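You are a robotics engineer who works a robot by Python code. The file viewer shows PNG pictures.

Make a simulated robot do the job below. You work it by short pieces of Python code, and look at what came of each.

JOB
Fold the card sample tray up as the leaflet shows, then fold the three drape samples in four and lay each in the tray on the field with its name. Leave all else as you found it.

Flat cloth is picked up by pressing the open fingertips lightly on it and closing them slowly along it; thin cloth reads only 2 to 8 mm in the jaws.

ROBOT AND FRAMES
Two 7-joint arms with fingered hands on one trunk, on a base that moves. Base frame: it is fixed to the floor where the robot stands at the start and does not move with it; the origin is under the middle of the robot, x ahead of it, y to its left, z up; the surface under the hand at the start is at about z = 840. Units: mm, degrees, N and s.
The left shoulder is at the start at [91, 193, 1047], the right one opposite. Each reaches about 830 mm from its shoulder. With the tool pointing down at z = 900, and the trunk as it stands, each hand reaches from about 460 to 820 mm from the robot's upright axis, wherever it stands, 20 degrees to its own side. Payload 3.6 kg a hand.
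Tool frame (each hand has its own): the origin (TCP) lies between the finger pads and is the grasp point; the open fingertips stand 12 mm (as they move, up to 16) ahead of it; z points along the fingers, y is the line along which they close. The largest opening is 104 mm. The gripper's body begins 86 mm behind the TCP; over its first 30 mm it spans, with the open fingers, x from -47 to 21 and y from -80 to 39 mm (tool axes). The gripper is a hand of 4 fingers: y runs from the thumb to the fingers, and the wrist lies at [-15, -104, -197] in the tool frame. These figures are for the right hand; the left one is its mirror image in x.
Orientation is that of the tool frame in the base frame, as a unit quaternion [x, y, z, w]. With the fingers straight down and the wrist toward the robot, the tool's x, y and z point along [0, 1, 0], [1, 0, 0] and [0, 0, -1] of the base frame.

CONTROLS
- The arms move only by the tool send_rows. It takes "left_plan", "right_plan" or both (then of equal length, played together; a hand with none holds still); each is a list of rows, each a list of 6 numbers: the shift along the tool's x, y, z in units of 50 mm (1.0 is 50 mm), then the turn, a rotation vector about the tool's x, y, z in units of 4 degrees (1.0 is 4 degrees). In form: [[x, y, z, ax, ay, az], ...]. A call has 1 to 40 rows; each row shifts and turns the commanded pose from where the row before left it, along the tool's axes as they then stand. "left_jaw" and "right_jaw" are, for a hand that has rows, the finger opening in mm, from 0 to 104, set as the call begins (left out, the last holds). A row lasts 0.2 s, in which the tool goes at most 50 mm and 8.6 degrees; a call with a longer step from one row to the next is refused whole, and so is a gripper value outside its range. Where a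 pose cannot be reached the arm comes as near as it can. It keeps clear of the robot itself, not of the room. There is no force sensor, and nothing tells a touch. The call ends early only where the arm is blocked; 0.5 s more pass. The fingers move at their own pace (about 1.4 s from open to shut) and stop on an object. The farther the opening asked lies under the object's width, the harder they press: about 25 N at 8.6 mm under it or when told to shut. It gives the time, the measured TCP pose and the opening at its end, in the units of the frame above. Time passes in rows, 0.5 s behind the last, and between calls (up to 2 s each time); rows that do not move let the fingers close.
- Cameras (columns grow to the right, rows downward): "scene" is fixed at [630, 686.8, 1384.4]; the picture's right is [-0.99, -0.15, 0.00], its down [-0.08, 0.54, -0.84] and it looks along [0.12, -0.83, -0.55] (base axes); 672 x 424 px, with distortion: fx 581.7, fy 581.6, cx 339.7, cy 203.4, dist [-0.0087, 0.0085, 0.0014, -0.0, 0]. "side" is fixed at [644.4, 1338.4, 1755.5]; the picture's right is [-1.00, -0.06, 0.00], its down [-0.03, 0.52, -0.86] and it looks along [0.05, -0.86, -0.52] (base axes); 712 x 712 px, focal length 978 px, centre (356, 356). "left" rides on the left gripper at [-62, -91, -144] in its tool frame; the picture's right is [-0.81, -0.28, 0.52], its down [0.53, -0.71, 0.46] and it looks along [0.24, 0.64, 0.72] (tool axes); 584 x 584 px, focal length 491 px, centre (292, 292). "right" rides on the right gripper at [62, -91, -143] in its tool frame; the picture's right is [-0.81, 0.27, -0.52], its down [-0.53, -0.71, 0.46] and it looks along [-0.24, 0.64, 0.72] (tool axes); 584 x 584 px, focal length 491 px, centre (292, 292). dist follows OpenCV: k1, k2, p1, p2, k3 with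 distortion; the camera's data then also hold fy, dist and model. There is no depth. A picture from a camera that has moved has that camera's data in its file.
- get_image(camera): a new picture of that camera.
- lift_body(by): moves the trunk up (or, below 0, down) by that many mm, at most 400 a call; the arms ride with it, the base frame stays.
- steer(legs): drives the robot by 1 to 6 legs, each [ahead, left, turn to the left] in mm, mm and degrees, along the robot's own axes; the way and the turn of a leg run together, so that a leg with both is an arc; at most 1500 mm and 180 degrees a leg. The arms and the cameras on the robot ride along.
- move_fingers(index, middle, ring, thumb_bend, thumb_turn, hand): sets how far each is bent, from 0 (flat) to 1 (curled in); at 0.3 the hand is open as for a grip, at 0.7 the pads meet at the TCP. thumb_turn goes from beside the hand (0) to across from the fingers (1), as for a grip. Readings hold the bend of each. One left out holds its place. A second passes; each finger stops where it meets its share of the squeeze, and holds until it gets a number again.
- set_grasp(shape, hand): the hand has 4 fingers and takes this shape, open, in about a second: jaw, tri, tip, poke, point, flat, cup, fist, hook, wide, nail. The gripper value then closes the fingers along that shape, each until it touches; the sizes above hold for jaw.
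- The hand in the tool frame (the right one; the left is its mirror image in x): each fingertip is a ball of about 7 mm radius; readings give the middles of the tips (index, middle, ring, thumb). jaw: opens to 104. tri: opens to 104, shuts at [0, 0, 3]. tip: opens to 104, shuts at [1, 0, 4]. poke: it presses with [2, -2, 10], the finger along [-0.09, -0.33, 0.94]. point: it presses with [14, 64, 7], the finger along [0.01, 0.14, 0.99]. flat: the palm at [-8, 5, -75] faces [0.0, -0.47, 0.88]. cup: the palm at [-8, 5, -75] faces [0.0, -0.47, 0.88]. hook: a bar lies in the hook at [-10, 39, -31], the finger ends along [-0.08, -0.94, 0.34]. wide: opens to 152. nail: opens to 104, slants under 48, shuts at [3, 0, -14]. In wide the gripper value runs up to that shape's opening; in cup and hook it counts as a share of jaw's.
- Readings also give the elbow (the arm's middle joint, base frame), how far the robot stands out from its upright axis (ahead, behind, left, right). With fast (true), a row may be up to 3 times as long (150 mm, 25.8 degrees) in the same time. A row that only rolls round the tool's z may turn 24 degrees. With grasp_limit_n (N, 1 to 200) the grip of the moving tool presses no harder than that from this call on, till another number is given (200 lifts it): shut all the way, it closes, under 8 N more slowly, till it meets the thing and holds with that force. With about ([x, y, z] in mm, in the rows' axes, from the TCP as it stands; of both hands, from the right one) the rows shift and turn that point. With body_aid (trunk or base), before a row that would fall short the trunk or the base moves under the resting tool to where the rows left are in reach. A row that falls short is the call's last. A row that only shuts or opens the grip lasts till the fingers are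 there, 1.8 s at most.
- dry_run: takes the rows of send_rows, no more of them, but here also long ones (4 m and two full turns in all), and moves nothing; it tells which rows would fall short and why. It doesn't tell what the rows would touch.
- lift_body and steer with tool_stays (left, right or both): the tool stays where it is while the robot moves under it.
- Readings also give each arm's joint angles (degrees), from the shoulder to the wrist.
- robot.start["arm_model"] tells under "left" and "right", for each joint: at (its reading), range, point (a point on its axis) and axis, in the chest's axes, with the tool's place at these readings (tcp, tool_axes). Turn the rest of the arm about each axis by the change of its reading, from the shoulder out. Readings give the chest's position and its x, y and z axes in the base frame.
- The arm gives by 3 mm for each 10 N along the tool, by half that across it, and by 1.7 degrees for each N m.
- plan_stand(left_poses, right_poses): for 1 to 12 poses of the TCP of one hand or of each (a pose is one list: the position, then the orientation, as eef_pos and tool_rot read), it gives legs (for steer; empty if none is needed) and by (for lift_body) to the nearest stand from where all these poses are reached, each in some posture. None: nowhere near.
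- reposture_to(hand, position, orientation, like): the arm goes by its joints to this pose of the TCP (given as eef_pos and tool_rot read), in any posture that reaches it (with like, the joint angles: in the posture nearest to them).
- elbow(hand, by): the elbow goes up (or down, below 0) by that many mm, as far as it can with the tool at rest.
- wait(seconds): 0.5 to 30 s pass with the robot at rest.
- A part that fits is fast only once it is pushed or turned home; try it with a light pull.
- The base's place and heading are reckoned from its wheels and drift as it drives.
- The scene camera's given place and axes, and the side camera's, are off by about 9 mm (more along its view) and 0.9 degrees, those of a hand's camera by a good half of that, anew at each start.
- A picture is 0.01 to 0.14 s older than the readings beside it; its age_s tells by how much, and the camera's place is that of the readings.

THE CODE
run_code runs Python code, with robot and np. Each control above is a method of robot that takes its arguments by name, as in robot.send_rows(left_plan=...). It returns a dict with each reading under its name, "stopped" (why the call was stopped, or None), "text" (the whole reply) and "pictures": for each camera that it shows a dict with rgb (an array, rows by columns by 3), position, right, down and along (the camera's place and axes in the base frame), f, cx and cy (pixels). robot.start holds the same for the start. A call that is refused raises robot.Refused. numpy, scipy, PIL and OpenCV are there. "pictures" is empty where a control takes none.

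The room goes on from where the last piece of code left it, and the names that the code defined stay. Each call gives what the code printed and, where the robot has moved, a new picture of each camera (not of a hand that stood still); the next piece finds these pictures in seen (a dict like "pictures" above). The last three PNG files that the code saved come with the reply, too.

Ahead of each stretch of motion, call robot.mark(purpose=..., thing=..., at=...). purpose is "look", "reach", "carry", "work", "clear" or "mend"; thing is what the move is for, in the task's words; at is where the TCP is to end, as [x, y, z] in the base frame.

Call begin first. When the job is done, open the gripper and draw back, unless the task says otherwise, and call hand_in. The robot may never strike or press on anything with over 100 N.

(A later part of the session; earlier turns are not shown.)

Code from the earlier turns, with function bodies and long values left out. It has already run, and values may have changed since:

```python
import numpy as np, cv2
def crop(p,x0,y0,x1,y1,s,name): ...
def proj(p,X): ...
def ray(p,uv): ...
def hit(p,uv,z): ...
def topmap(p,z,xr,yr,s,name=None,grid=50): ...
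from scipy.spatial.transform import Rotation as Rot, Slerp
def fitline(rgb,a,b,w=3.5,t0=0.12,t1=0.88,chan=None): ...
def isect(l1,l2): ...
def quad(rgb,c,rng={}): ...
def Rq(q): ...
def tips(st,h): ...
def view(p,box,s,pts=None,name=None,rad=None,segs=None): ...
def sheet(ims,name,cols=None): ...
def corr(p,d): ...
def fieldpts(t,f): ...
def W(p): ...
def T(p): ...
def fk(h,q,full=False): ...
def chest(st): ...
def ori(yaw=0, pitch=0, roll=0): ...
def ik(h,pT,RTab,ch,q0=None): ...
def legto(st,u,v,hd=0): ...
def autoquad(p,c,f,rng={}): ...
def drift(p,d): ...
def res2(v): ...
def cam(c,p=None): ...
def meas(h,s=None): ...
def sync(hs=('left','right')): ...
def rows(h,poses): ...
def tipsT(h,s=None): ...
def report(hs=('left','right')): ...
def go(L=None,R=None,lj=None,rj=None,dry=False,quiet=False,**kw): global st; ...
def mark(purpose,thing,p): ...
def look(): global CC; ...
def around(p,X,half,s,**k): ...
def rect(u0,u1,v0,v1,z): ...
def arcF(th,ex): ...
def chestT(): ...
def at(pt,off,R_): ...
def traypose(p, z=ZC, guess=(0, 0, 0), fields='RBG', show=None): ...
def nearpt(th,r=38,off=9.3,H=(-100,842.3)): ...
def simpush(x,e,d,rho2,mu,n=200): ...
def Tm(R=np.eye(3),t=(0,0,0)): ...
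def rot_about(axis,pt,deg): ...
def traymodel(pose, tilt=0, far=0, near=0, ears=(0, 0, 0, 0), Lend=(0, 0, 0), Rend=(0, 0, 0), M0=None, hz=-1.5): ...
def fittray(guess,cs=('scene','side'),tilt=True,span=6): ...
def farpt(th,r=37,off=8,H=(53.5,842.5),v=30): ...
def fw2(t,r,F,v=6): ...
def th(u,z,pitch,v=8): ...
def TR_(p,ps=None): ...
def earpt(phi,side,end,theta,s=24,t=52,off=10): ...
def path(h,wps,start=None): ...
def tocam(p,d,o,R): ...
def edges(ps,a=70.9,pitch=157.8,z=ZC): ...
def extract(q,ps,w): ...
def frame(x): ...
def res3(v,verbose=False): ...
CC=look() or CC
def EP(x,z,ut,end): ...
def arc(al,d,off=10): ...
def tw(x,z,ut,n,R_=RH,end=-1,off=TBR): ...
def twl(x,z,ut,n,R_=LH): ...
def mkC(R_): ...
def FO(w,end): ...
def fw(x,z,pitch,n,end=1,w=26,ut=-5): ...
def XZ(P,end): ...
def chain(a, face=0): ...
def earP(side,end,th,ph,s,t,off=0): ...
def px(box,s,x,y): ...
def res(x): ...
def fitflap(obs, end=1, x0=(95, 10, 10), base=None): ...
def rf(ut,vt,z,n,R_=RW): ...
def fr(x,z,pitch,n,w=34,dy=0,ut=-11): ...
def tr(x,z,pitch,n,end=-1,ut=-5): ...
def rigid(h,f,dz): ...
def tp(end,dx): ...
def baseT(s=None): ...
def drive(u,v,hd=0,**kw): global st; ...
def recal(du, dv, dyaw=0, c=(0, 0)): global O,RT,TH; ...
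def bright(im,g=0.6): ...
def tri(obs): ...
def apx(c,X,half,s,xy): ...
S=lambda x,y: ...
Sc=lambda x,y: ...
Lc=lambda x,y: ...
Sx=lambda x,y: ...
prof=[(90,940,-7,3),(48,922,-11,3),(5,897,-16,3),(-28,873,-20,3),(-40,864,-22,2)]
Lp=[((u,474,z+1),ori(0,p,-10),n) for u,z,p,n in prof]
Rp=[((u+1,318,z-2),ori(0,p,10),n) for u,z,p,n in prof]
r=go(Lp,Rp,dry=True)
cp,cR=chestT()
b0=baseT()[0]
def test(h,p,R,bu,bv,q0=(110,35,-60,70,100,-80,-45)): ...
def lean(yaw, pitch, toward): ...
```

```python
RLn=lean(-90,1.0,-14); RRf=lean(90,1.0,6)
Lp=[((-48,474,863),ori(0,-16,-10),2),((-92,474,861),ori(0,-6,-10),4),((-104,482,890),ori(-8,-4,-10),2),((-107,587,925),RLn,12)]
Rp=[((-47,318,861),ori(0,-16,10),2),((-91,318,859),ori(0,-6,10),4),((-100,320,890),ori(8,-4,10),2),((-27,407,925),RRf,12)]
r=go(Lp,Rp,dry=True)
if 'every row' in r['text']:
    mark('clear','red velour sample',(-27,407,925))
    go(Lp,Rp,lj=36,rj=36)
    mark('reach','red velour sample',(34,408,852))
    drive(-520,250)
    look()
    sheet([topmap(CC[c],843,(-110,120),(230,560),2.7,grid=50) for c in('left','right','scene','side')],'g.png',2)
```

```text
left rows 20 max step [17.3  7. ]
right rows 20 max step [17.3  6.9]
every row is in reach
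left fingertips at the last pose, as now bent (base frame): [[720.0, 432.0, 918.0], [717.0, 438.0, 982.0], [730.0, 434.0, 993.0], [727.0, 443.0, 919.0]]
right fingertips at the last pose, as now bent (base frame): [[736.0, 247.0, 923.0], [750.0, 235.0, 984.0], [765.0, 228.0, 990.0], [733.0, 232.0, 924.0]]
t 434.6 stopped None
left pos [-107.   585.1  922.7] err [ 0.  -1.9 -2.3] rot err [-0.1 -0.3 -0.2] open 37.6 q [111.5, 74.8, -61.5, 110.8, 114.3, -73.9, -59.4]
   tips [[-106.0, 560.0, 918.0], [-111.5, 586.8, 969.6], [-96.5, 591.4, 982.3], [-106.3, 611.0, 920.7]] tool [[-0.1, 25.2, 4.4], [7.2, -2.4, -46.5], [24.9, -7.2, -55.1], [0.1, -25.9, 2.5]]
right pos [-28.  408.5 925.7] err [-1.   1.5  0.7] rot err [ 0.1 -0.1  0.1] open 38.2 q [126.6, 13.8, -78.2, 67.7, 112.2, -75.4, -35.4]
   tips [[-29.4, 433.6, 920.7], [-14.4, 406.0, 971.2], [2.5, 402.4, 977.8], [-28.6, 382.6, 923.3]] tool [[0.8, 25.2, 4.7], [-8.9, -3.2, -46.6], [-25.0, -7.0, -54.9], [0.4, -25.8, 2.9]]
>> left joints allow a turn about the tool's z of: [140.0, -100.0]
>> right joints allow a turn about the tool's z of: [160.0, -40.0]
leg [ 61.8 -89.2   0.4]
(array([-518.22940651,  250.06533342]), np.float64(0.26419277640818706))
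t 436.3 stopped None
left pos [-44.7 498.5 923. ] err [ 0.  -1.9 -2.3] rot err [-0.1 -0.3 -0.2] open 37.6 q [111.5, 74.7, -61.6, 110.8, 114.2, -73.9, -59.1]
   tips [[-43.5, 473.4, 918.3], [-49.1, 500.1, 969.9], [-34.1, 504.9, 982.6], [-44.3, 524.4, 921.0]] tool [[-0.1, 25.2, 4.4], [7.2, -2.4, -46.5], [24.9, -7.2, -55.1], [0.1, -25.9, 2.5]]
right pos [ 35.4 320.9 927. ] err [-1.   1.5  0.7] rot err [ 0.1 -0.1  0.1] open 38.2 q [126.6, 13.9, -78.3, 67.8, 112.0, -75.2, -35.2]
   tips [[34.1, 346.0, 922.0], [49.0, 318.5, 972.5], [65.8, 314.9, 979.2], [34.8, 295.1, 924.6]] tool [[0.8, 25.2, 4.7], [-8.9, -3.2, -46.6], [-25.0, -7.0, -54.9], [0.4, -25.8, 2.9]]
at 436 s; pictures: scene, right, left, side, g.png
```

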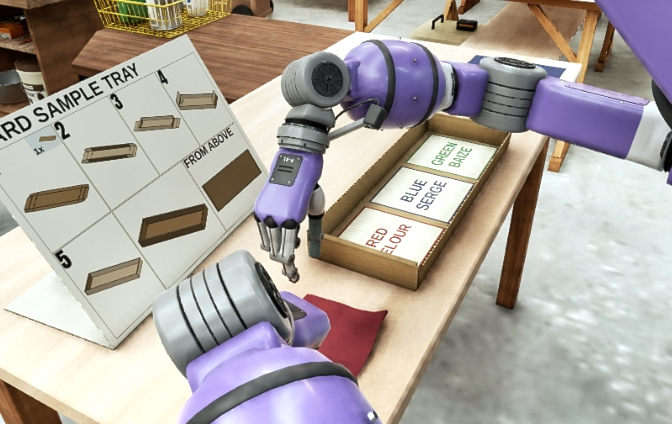

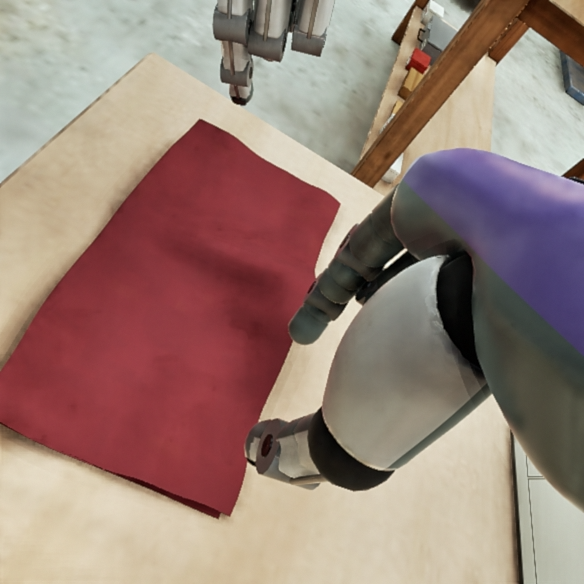

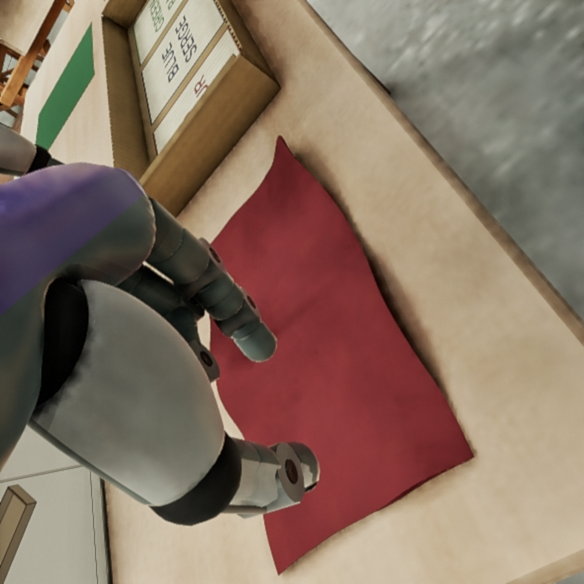

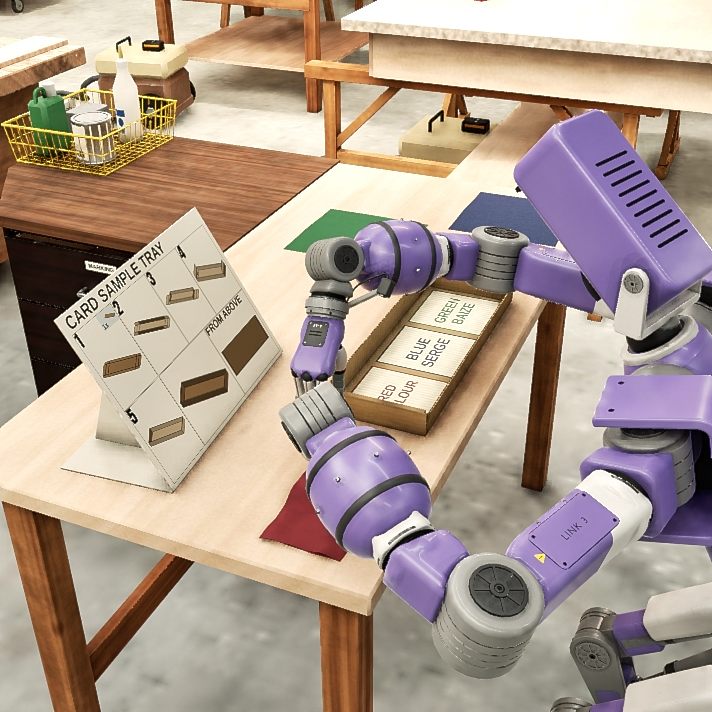

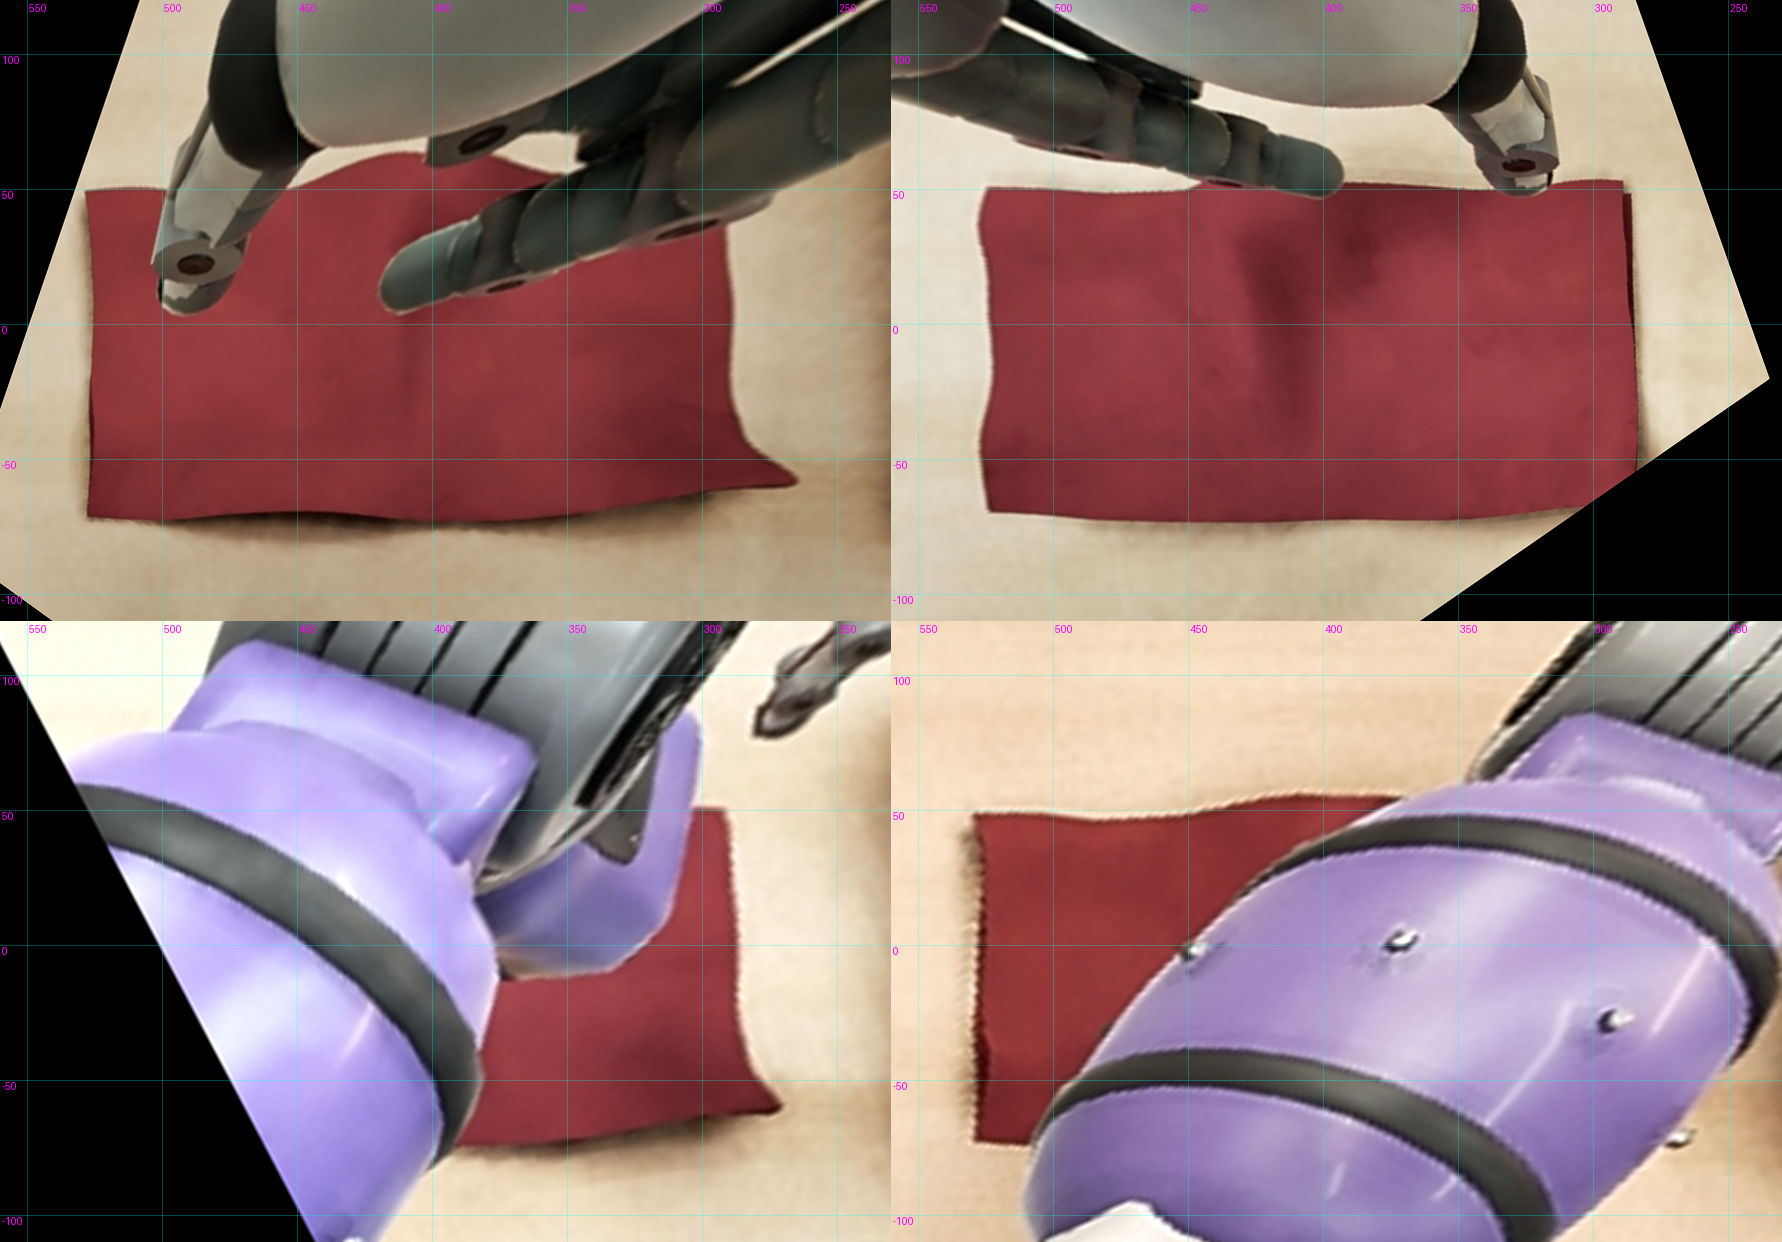

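```python
RLn=lean(-90,0.6,-14); RRf=lean(90,0.6,6)
Lp=[((-51,420,885),RLn,5),((-50,412,868),RLn,2),((-50,412,851.5),RLn,3)]
Rp=[((33,398,885),RRf,5),((32,407.5,868),RRf,2),((32,407.5,851),RRf,3)]
r=go(Lp,Rp,dry=True)
if 'every row' in r['text']:
    go(Lp,Rp,lj=48,rj=48)
    look(); C0=dict(CC)
```

```text
left rows 10 max step [22.   0.2]
right rows 10 max step [21.4  0.1]
every row is in reach
left fingertips at the last pose, as now bent (base frame): [[709.0, 226.0, 844.0], [713.0, 254.0, 896.0], [728.0, 253.0, 908.0], [726.0, 274.0, 846.0]]
right fingertips at the last pose, as now bent (base frame): [[799.0, 248.0, 847.0], [804.0, 216.0, 897.0], [819.0, 207.0, 903.0], [784.0, 199.0, 848.0]]
t 438.7 stopped None
left pos [-50.1 407.9 852.9] err [-0.1 -4.1  1.4] rot err [-0.4 -0.6 -0.1] open 47.3 q [105.6, 66.8, -67.9, 120.0, 99.8, -60.6, -46.6]
   tips [[-49.0, 376.5, 849.1], [-54.9, 410.1, 899.7], [-39.9, 414.9, 912.5], [-48.7, 440.4, 849.6]] tool [[0.1, 31.4, 3.9], [7.2, -2.4, -46.5], [24.9, -7.2, -55.1], [0.6, -32.5, 3.7]]
right pos [ 30.  408.1 853.2] err [-2.   0.6  2.2] rot err [ 0.2 -0.3  0.4] open 48.5 q [120.5, 0.5, -82.0, 57.4, 107.5, -66.9, -36.4]
   tips [[29.7, 438.9, 848.7], [43.5, 405.3, 898.7], [60.4, 401.6, 905.4], [29.6, 376.7, 850.3]] tool [[-0.4, 30.9, 4.3], [-8.9, -3.2, -46.6], [-25.0, -7.0, -54.9], [0.3, -31.3, 3.2]]
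>> left joints allow a turn about the tool's z of: [110.0, -70.0]
>> right joints allow a turn about the tool's z of: [70.0, -20.0]
at 439 s; pictures: scene, right, left, side
```

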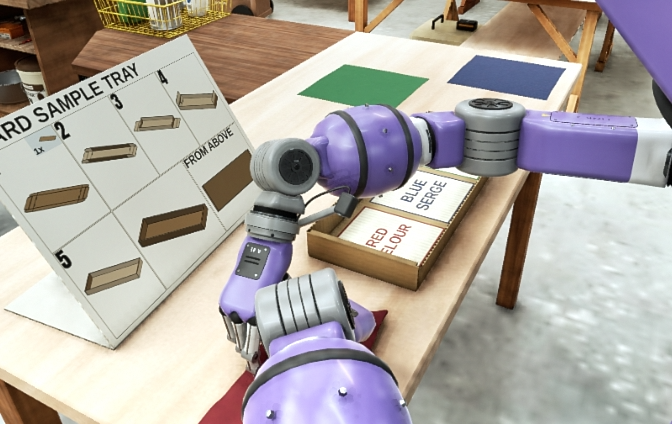

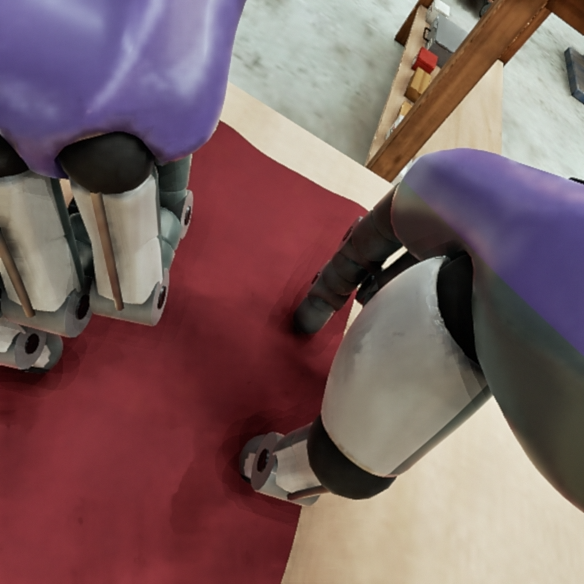

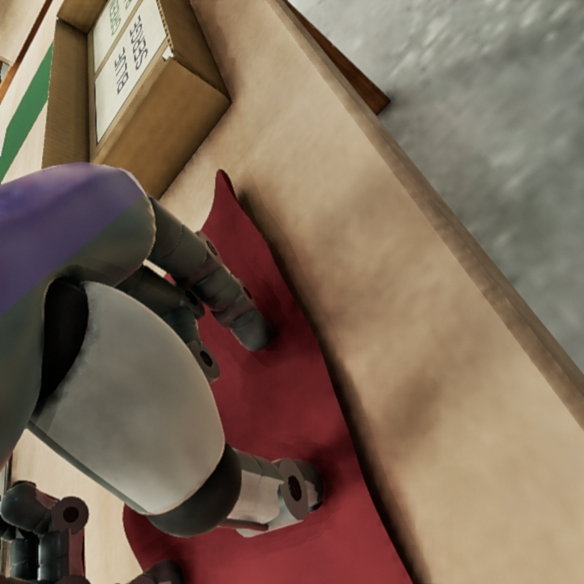

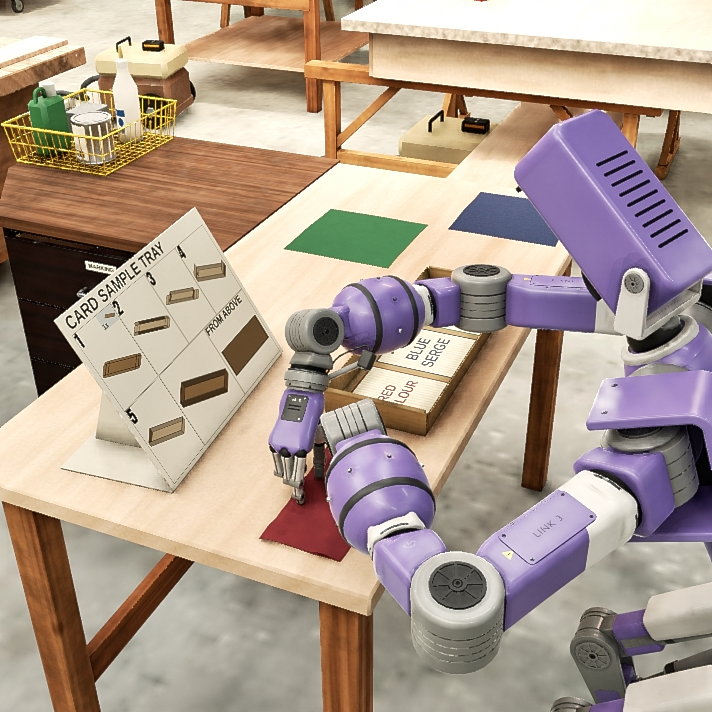

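```python
RRf=lean(90,0.2,6)
go([((-50,412,850.8),RLn,1),(None,None,11)],[((32,407.5,850.4),RRf,1),(None,None,11)],lj=0,rj=0,grasp_limit_n=7.9)
look()
sheet([topmap(c[k],843,(-110,120),(230,560),2.7,grid=50) for k in('right','side') for c in(C0,CC)],'g.png',2)
```

```text
t 441.6 stopped None
left pos [-50.8 407.  852.9] err [-0.8 -5.   2.1] rot err [-0.5 -0.9 -0.1] open 6.7 q [105.6, 66.7, -67.8, 120.0, 99.6, -60.3, -46.4]
   tips [[-49.8, 391.7, 849.4], [-55.0, 409.4, 901.8], [-40.8, 414.0, 914.6], [-49.2, 413.8, 850.1]] tool [[0.0, 15.3, 3.6], [8.5, -2.5, -48.3], [25.5, -7.1, -57.0], [0.8, -6.8, 3.1]]
right pos [ 29.7 407.5 853.6] err [-2.3  0.   3.2] rot err [ 0.  -0.2  0.5] open 0.0 q [120.5, 0.6, -81.9, 57.6, 107.5, -66.9, -36.4]
   tips [[28.6, 413.6, 850.7], [42.7, 404.1, 903.9], [61.1, 400.6, 909.7], [29.5, 398.2, 851.1]] tool [[0.8, 6.1, 3.0], [-7.8, -3.7, -51.3], [-25.5, -7.4, -59.0], [0.1, -9.3, 2.5]]
>> left joints allow a turn about the tool's z of: [110.0, -70.0]
>> right joints allow a turn about the tool's z of: [70.0, -20.0]
at 442 s; pictures: scene, right, left, side, g.png
```

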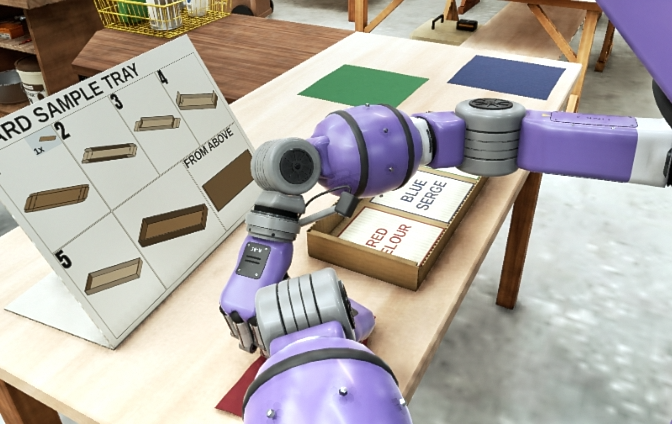

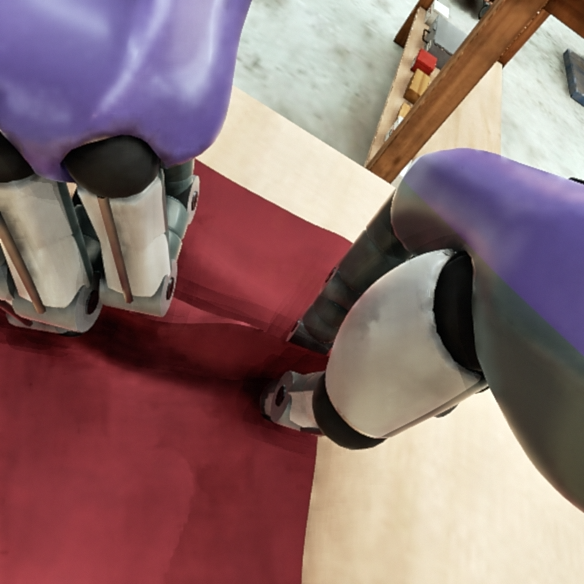

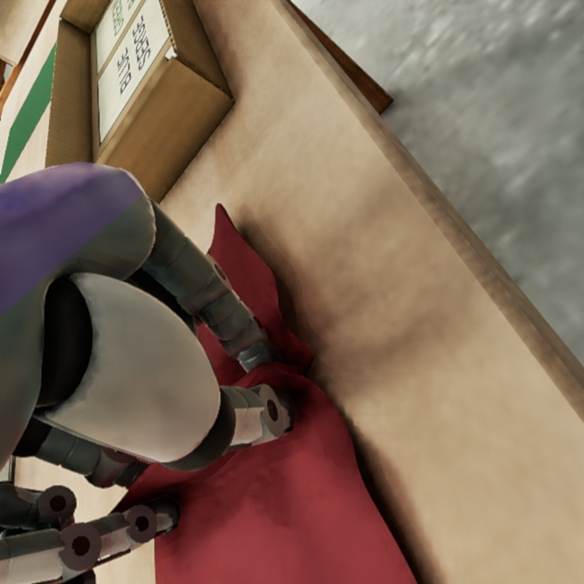

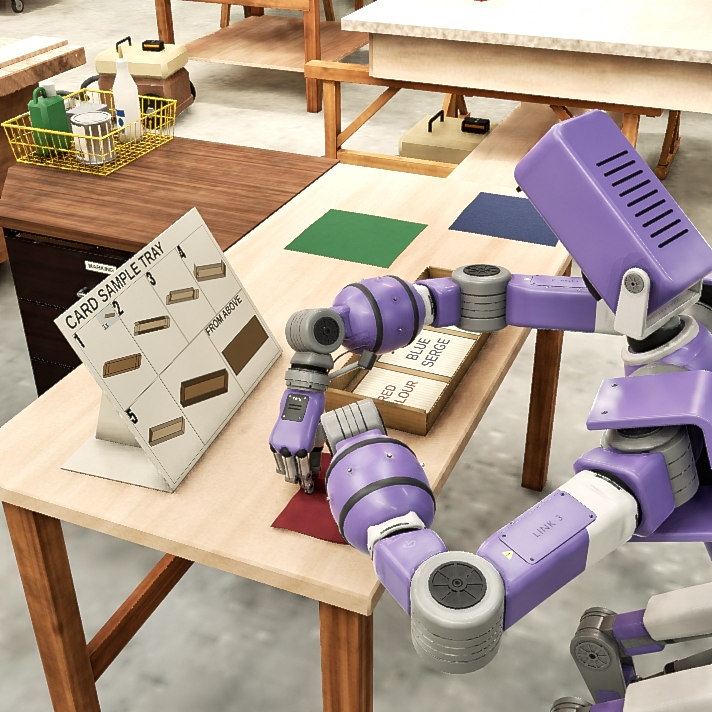

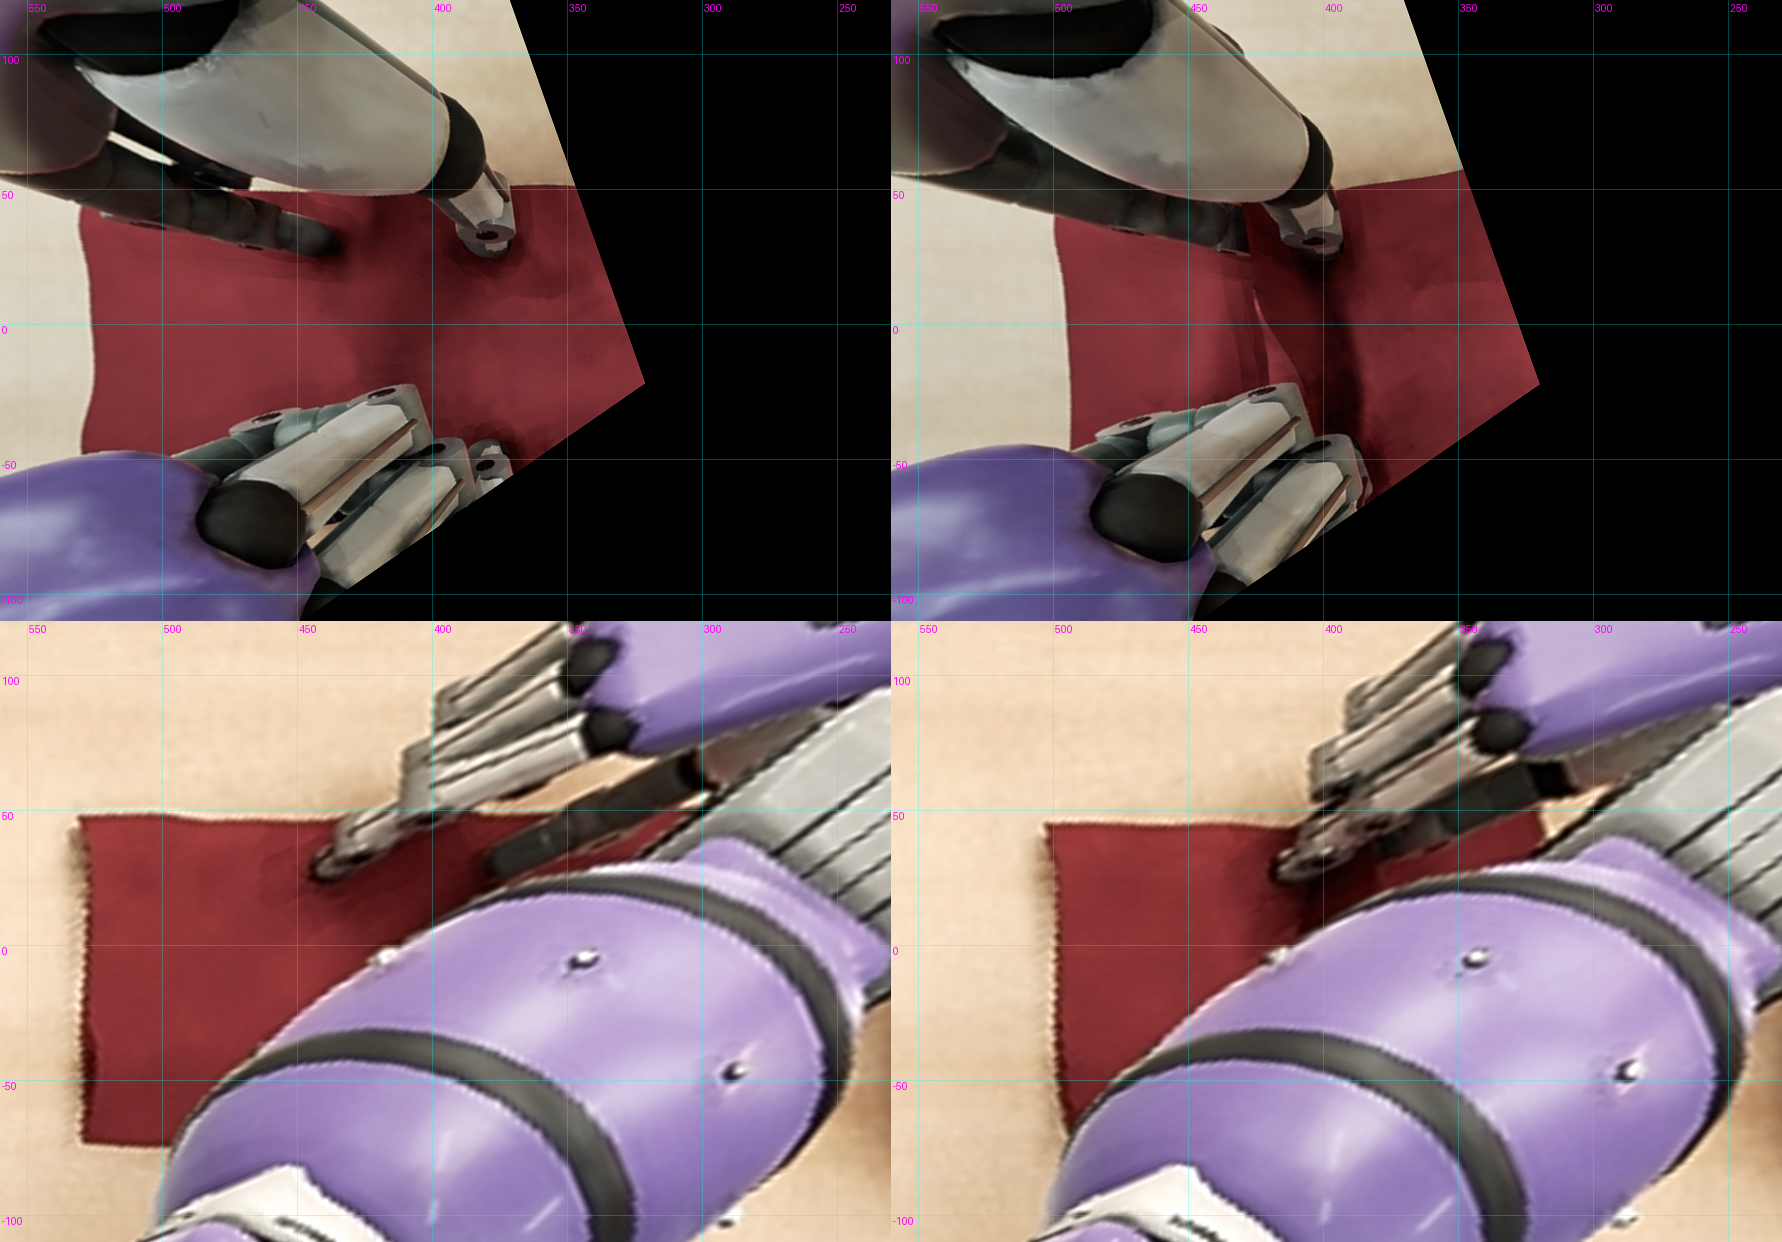

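```python
def both(u,v,z,n,pL=0.6,pR=0.2,dv=5.5,half=41):
    return ((u-half,v+dv,z+1),lean(-90,pL,-14),n),((u+half,v,z-0.5),lean(90,pR,6),n)
W_=[both(-9,407,862,2),both(-4,400,930,4),both(6,355,988,4)]
Lp=[w[0] for w in W_]; Rp=[w[1] for w in W_]
r=go(Lp,Rp,dry=True)
if 'every row' in r['text']:
    mark('work','red velour sample',Rp[-1][0])
    go(Lp,Rp)
    look()
    c0=(6,355,925)
    sheet([bright(view(CC['left'],(100,200,484,584),2.3),0.55),bright(view(CC['right'],(0,200,384,584),2.3),0.55),bright(around(CC['side'],c0,80,5.5),0.55),bright(around(CC['scene'],c0,110,4),0.55)],'e.png',2)
```

```text
left rows 10 max step [21.1  0. ]
right rows 10 max step [21.1  0. ]
every row is in reach
left fingertips at the last pose, as now bent (base frame): [[708.0, 183.0, 982.0], [708.0, 201.0, 1038.0], [723.0, 200.0, 1050.0], [715.0, 201.0, 984.0]]
right fingertips at the last pose, as now bent (base frame): [[789.0, 175.0, 984.0], [800.0, 161.0, 1042.0], [816.0, 152.0, 1048.0], [786.0, 161.0, 985.0]]
t 444.5 stopped None
left pos [-37.5 358.2 987.3] err [-2.5 -2.3 -1.7] rot err [ 0.  -0.3 -0.1] open 6.4 q [122.6, 53.0, -62.1, 112.8, 105.8, -76.2, -32.9]
   tips [[-37.8, 347.9, 983.8], [-43.5, 360.0, 1047.0], [-29.4, 362.8, 1057.8], [-34.8, 363.4, 985.8]] tool [[-1.1, 10.4, 3.2], [9.0, -2.4, -59.3], [25.3, -5.3, -66.2], [2.2, -5.1, 2.2]]
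right pos [ 45.2 356.6 988.5] err [-1.8  1.6  1. ] rot err [-0.1 -0.2  0.4] open 0.0 q [132.3, 4.6, -75.1, 54.0, 113.7, -80.9, -36.5]
   tips [[44.0, 362.6, 985.6], [58.9, 355.6, 1046.8], [76.2, 352.0, 1050.6], [44.9, 347.3, 986.1]] tool [[0.8, 6.1, 3.0], [-7.8, -1.4, -59.4], [-24.6, -5.1, -64.9], [0.1, -9.3, 2.5]]
>> left joints allow a turn about the tool's z of: [110.0, -180.0]
>> right joints allow a turn about the tool's z of: [70.0, -20.0]
at 446 s; pictures: scene, right, left, side, e.png
```

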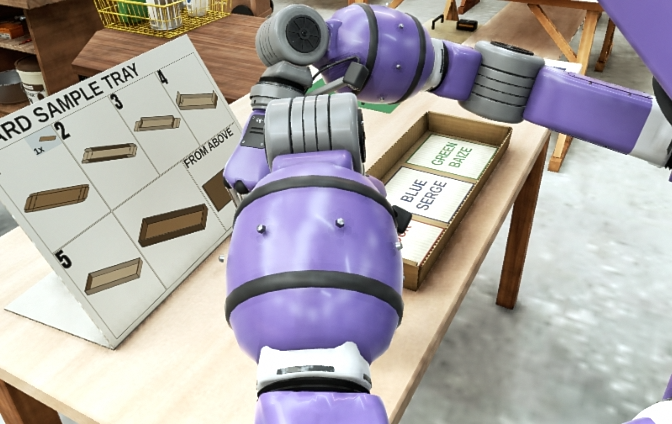

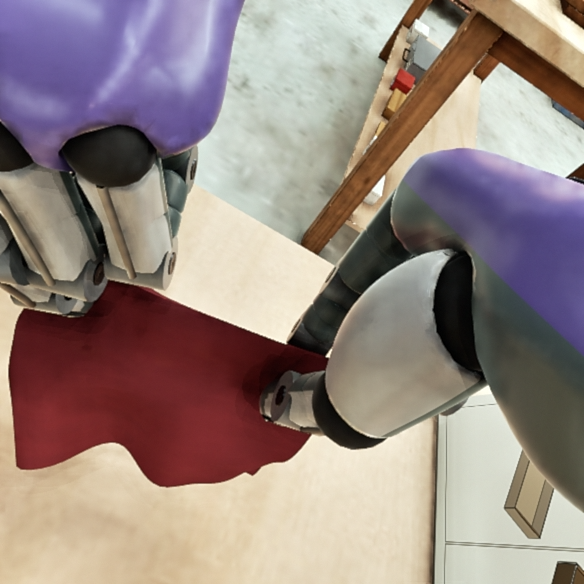

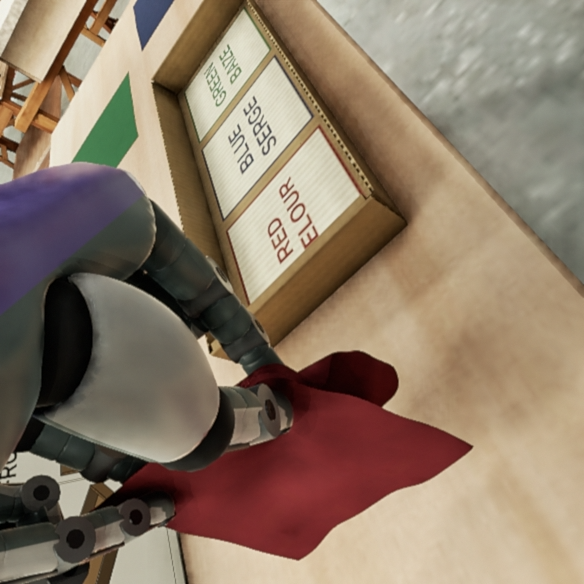

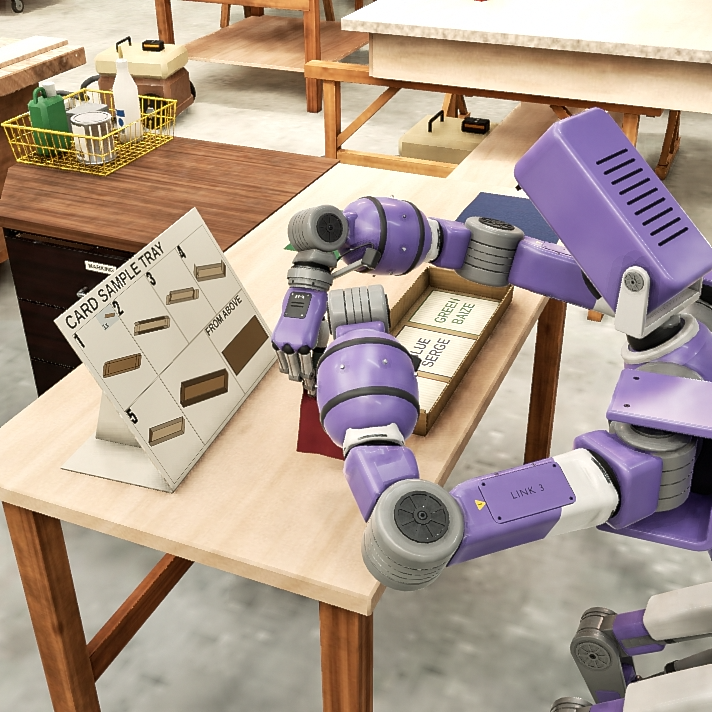

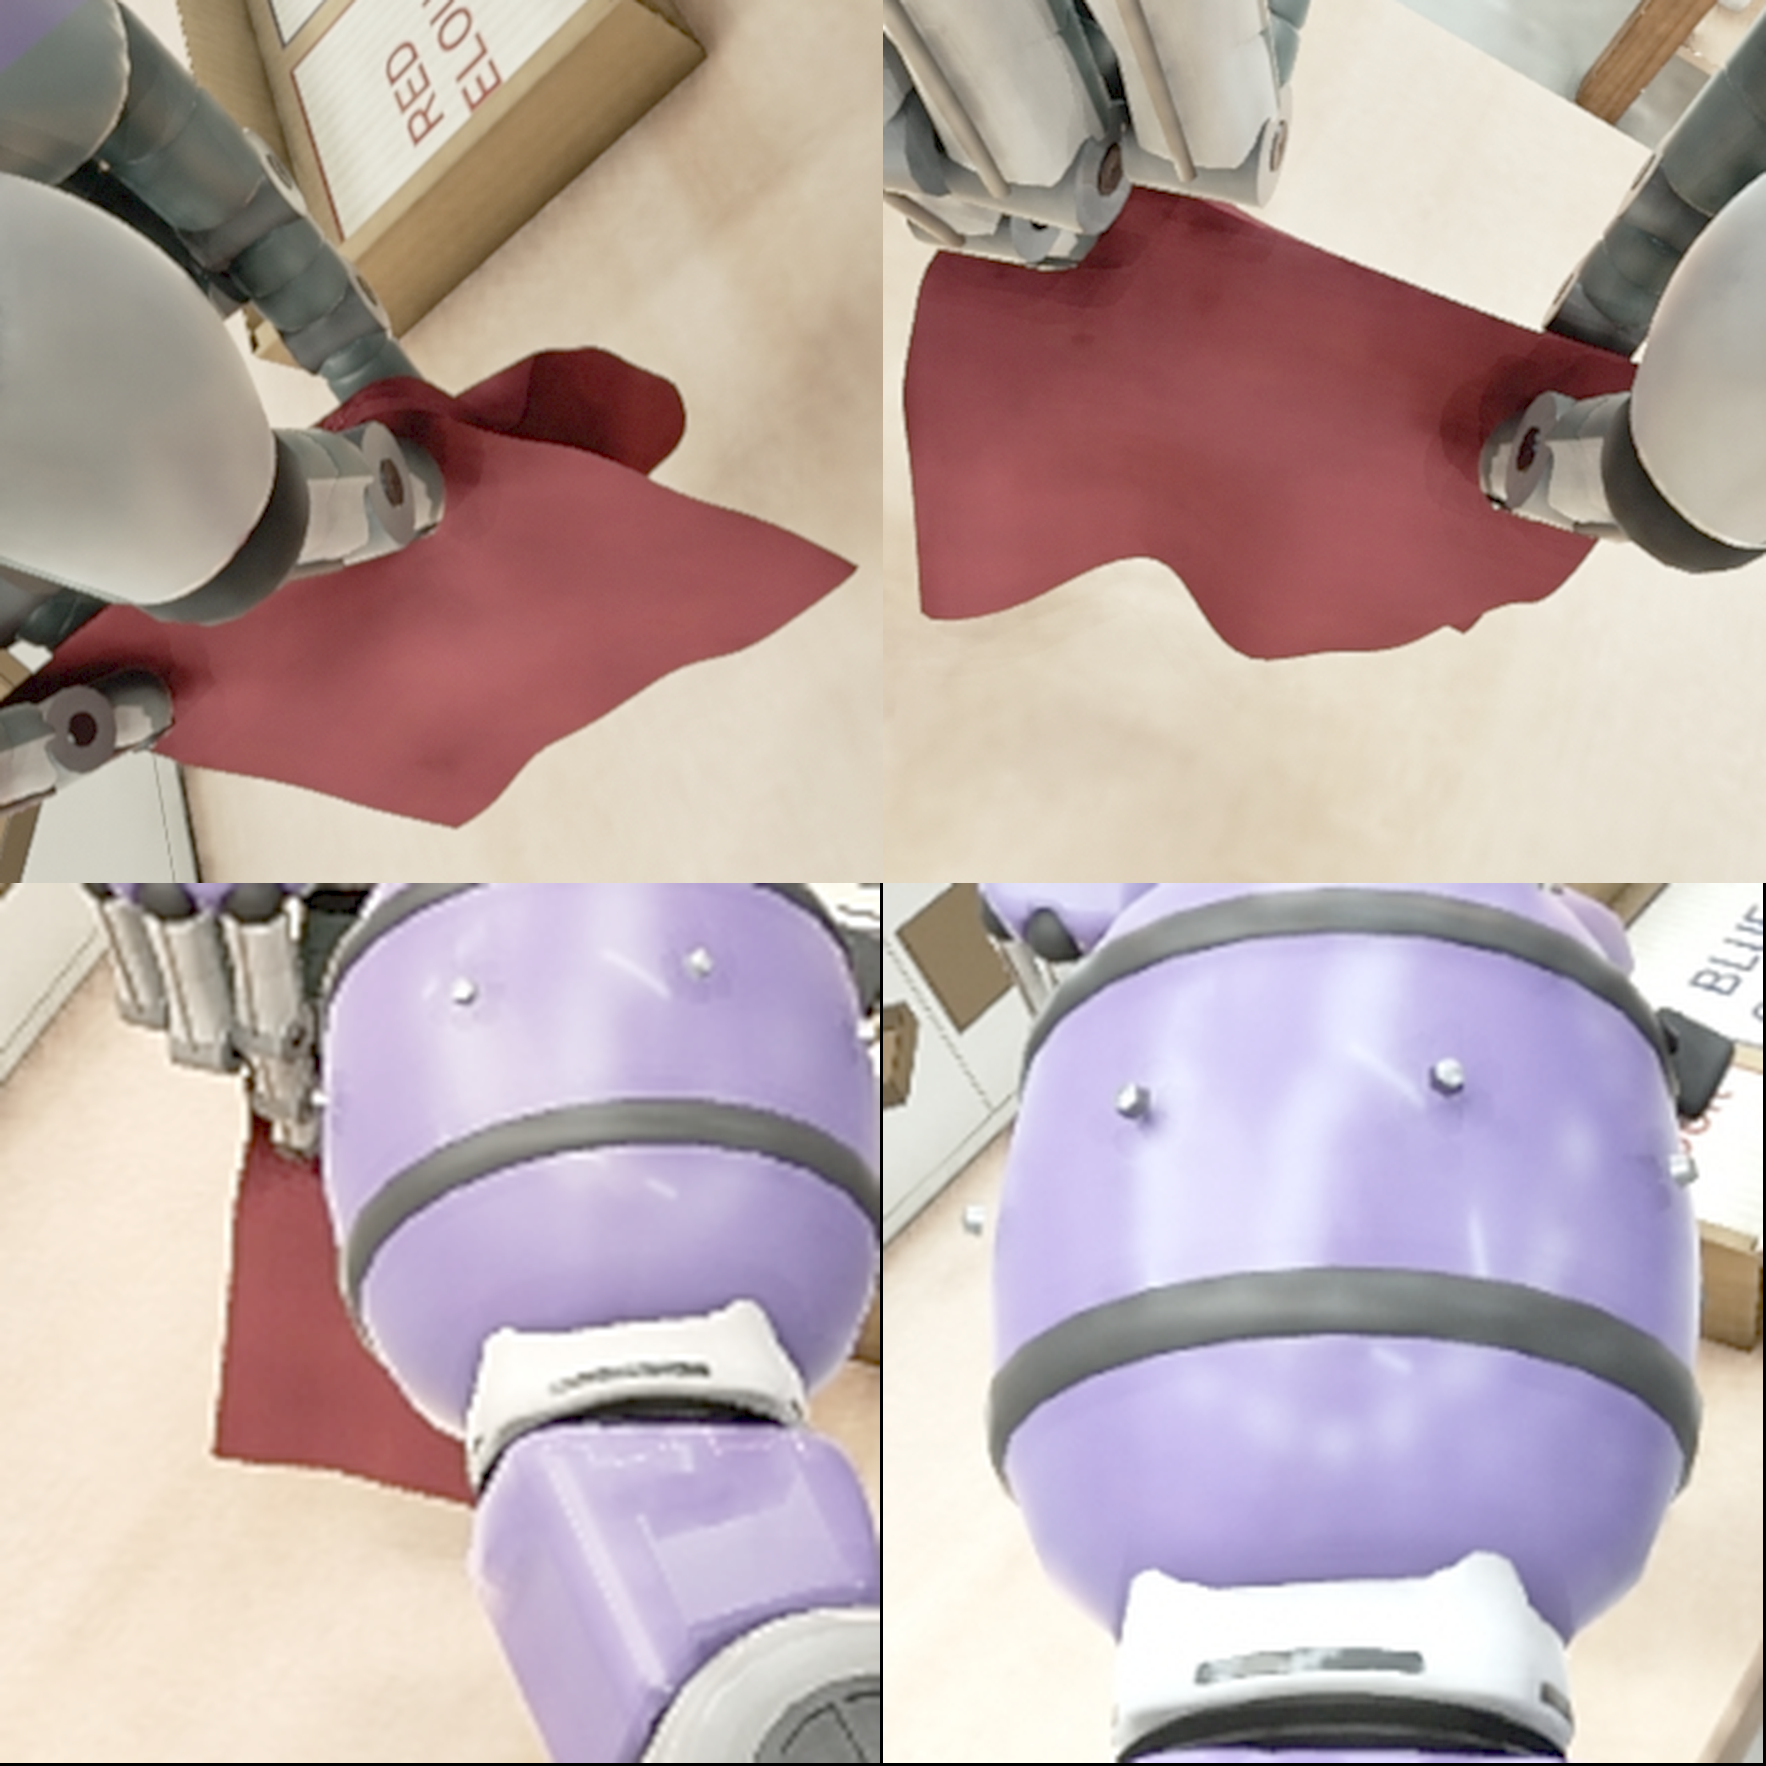

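```python
W_=[both(7,285,960,3),both(7,215,931,3),both(7,150,901,4),both(7,108,876,3),both(7,92,866,2)]
Lp=[w[0] for w in W_]; Rp=[w[1] for w in W_]
r=go(Lp,Rp,dry=True)
if 'every row' in r['text']:
    mark('carry','red velour sample',Rp[-1][0])
    go(Lp,Rp)
    look()
    c0=(5,126,850)
    sheet([bright(view(CC['left'],(100,200,484,584),2.3),0.55),bright(view(CC['right'],(0,150,384,534),2.3),0.55),bright(around(CC['side'],c0,80,5.5),0.55),bright(around(CC['scene'],c0,80,5.5),0.55)],'e.png',2)
```

```text
left rows 15 max step [27.4  0. ]
right rows 15 max step [27.4  0. ]
every row is in reach
left fingertips at the last pose, as now bent (base frame): [[620.0, -61.0, 861.0], [618.0, -47.0, 924.0], [633.0, -49.0, 935.0], [628.0, -47.0, 863.0]]
right fingertips at the last pose, as now bent (base frame): [[703.0, -73.0, 861.0], [715.0, -86.0, 923.0], [730.0, -94.0, 928.0], [699.0, -87.0, 862.0]]
t 449.1 stopped None
left pos [-35.4  94.5 863.9] err [-1.4 -3.  -3.1] rot err [ 0.  -0.3 -0.1] open 6.4 q [118.3, 12.0, -79.5, 99.1, 74.2, -62.4, -7.4]
   tips [[-35.7, 84.1, 860.4], [-41.4, 96.2, 923.6], [-27.3, 99.0, 934.4], [-32.7, 99.6, 862.4]] tool [[-1.1, 10.4, 3.2], [9.0, -2.4, -59.3], [25.3, -5.3, -66.2], [2.2, -5.1, 2.2]]
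right pos [ 48.2  93.4 864.3] err [ 0.2  1.4 -1.2] rot err [ 0.  -0.1  0.3] open 0.0 q [117.0, 41.8, -73.0, 73.8, 114.8, -84.1, -56.8]
   tips [[47.1, 99.5, 861.4], [62.1, 92.3, 922.6], [79.4, 88.7, 926.3], [47.9, 84.1, 861.9]] tool [[0.8, 6.1, 3.0], [-7.8, -1.4, -59.4], [-24.6, -5.1, -64.9], [0.1, -9.3, 2.5]]
>> left joints allow a turn about the tool's z of: [90.0, -140.0]
>> right joints allow a turn about the tool's z of: [70.0, -50.0]
at 449 s; pictures: scene, right, left, side, e.png
```

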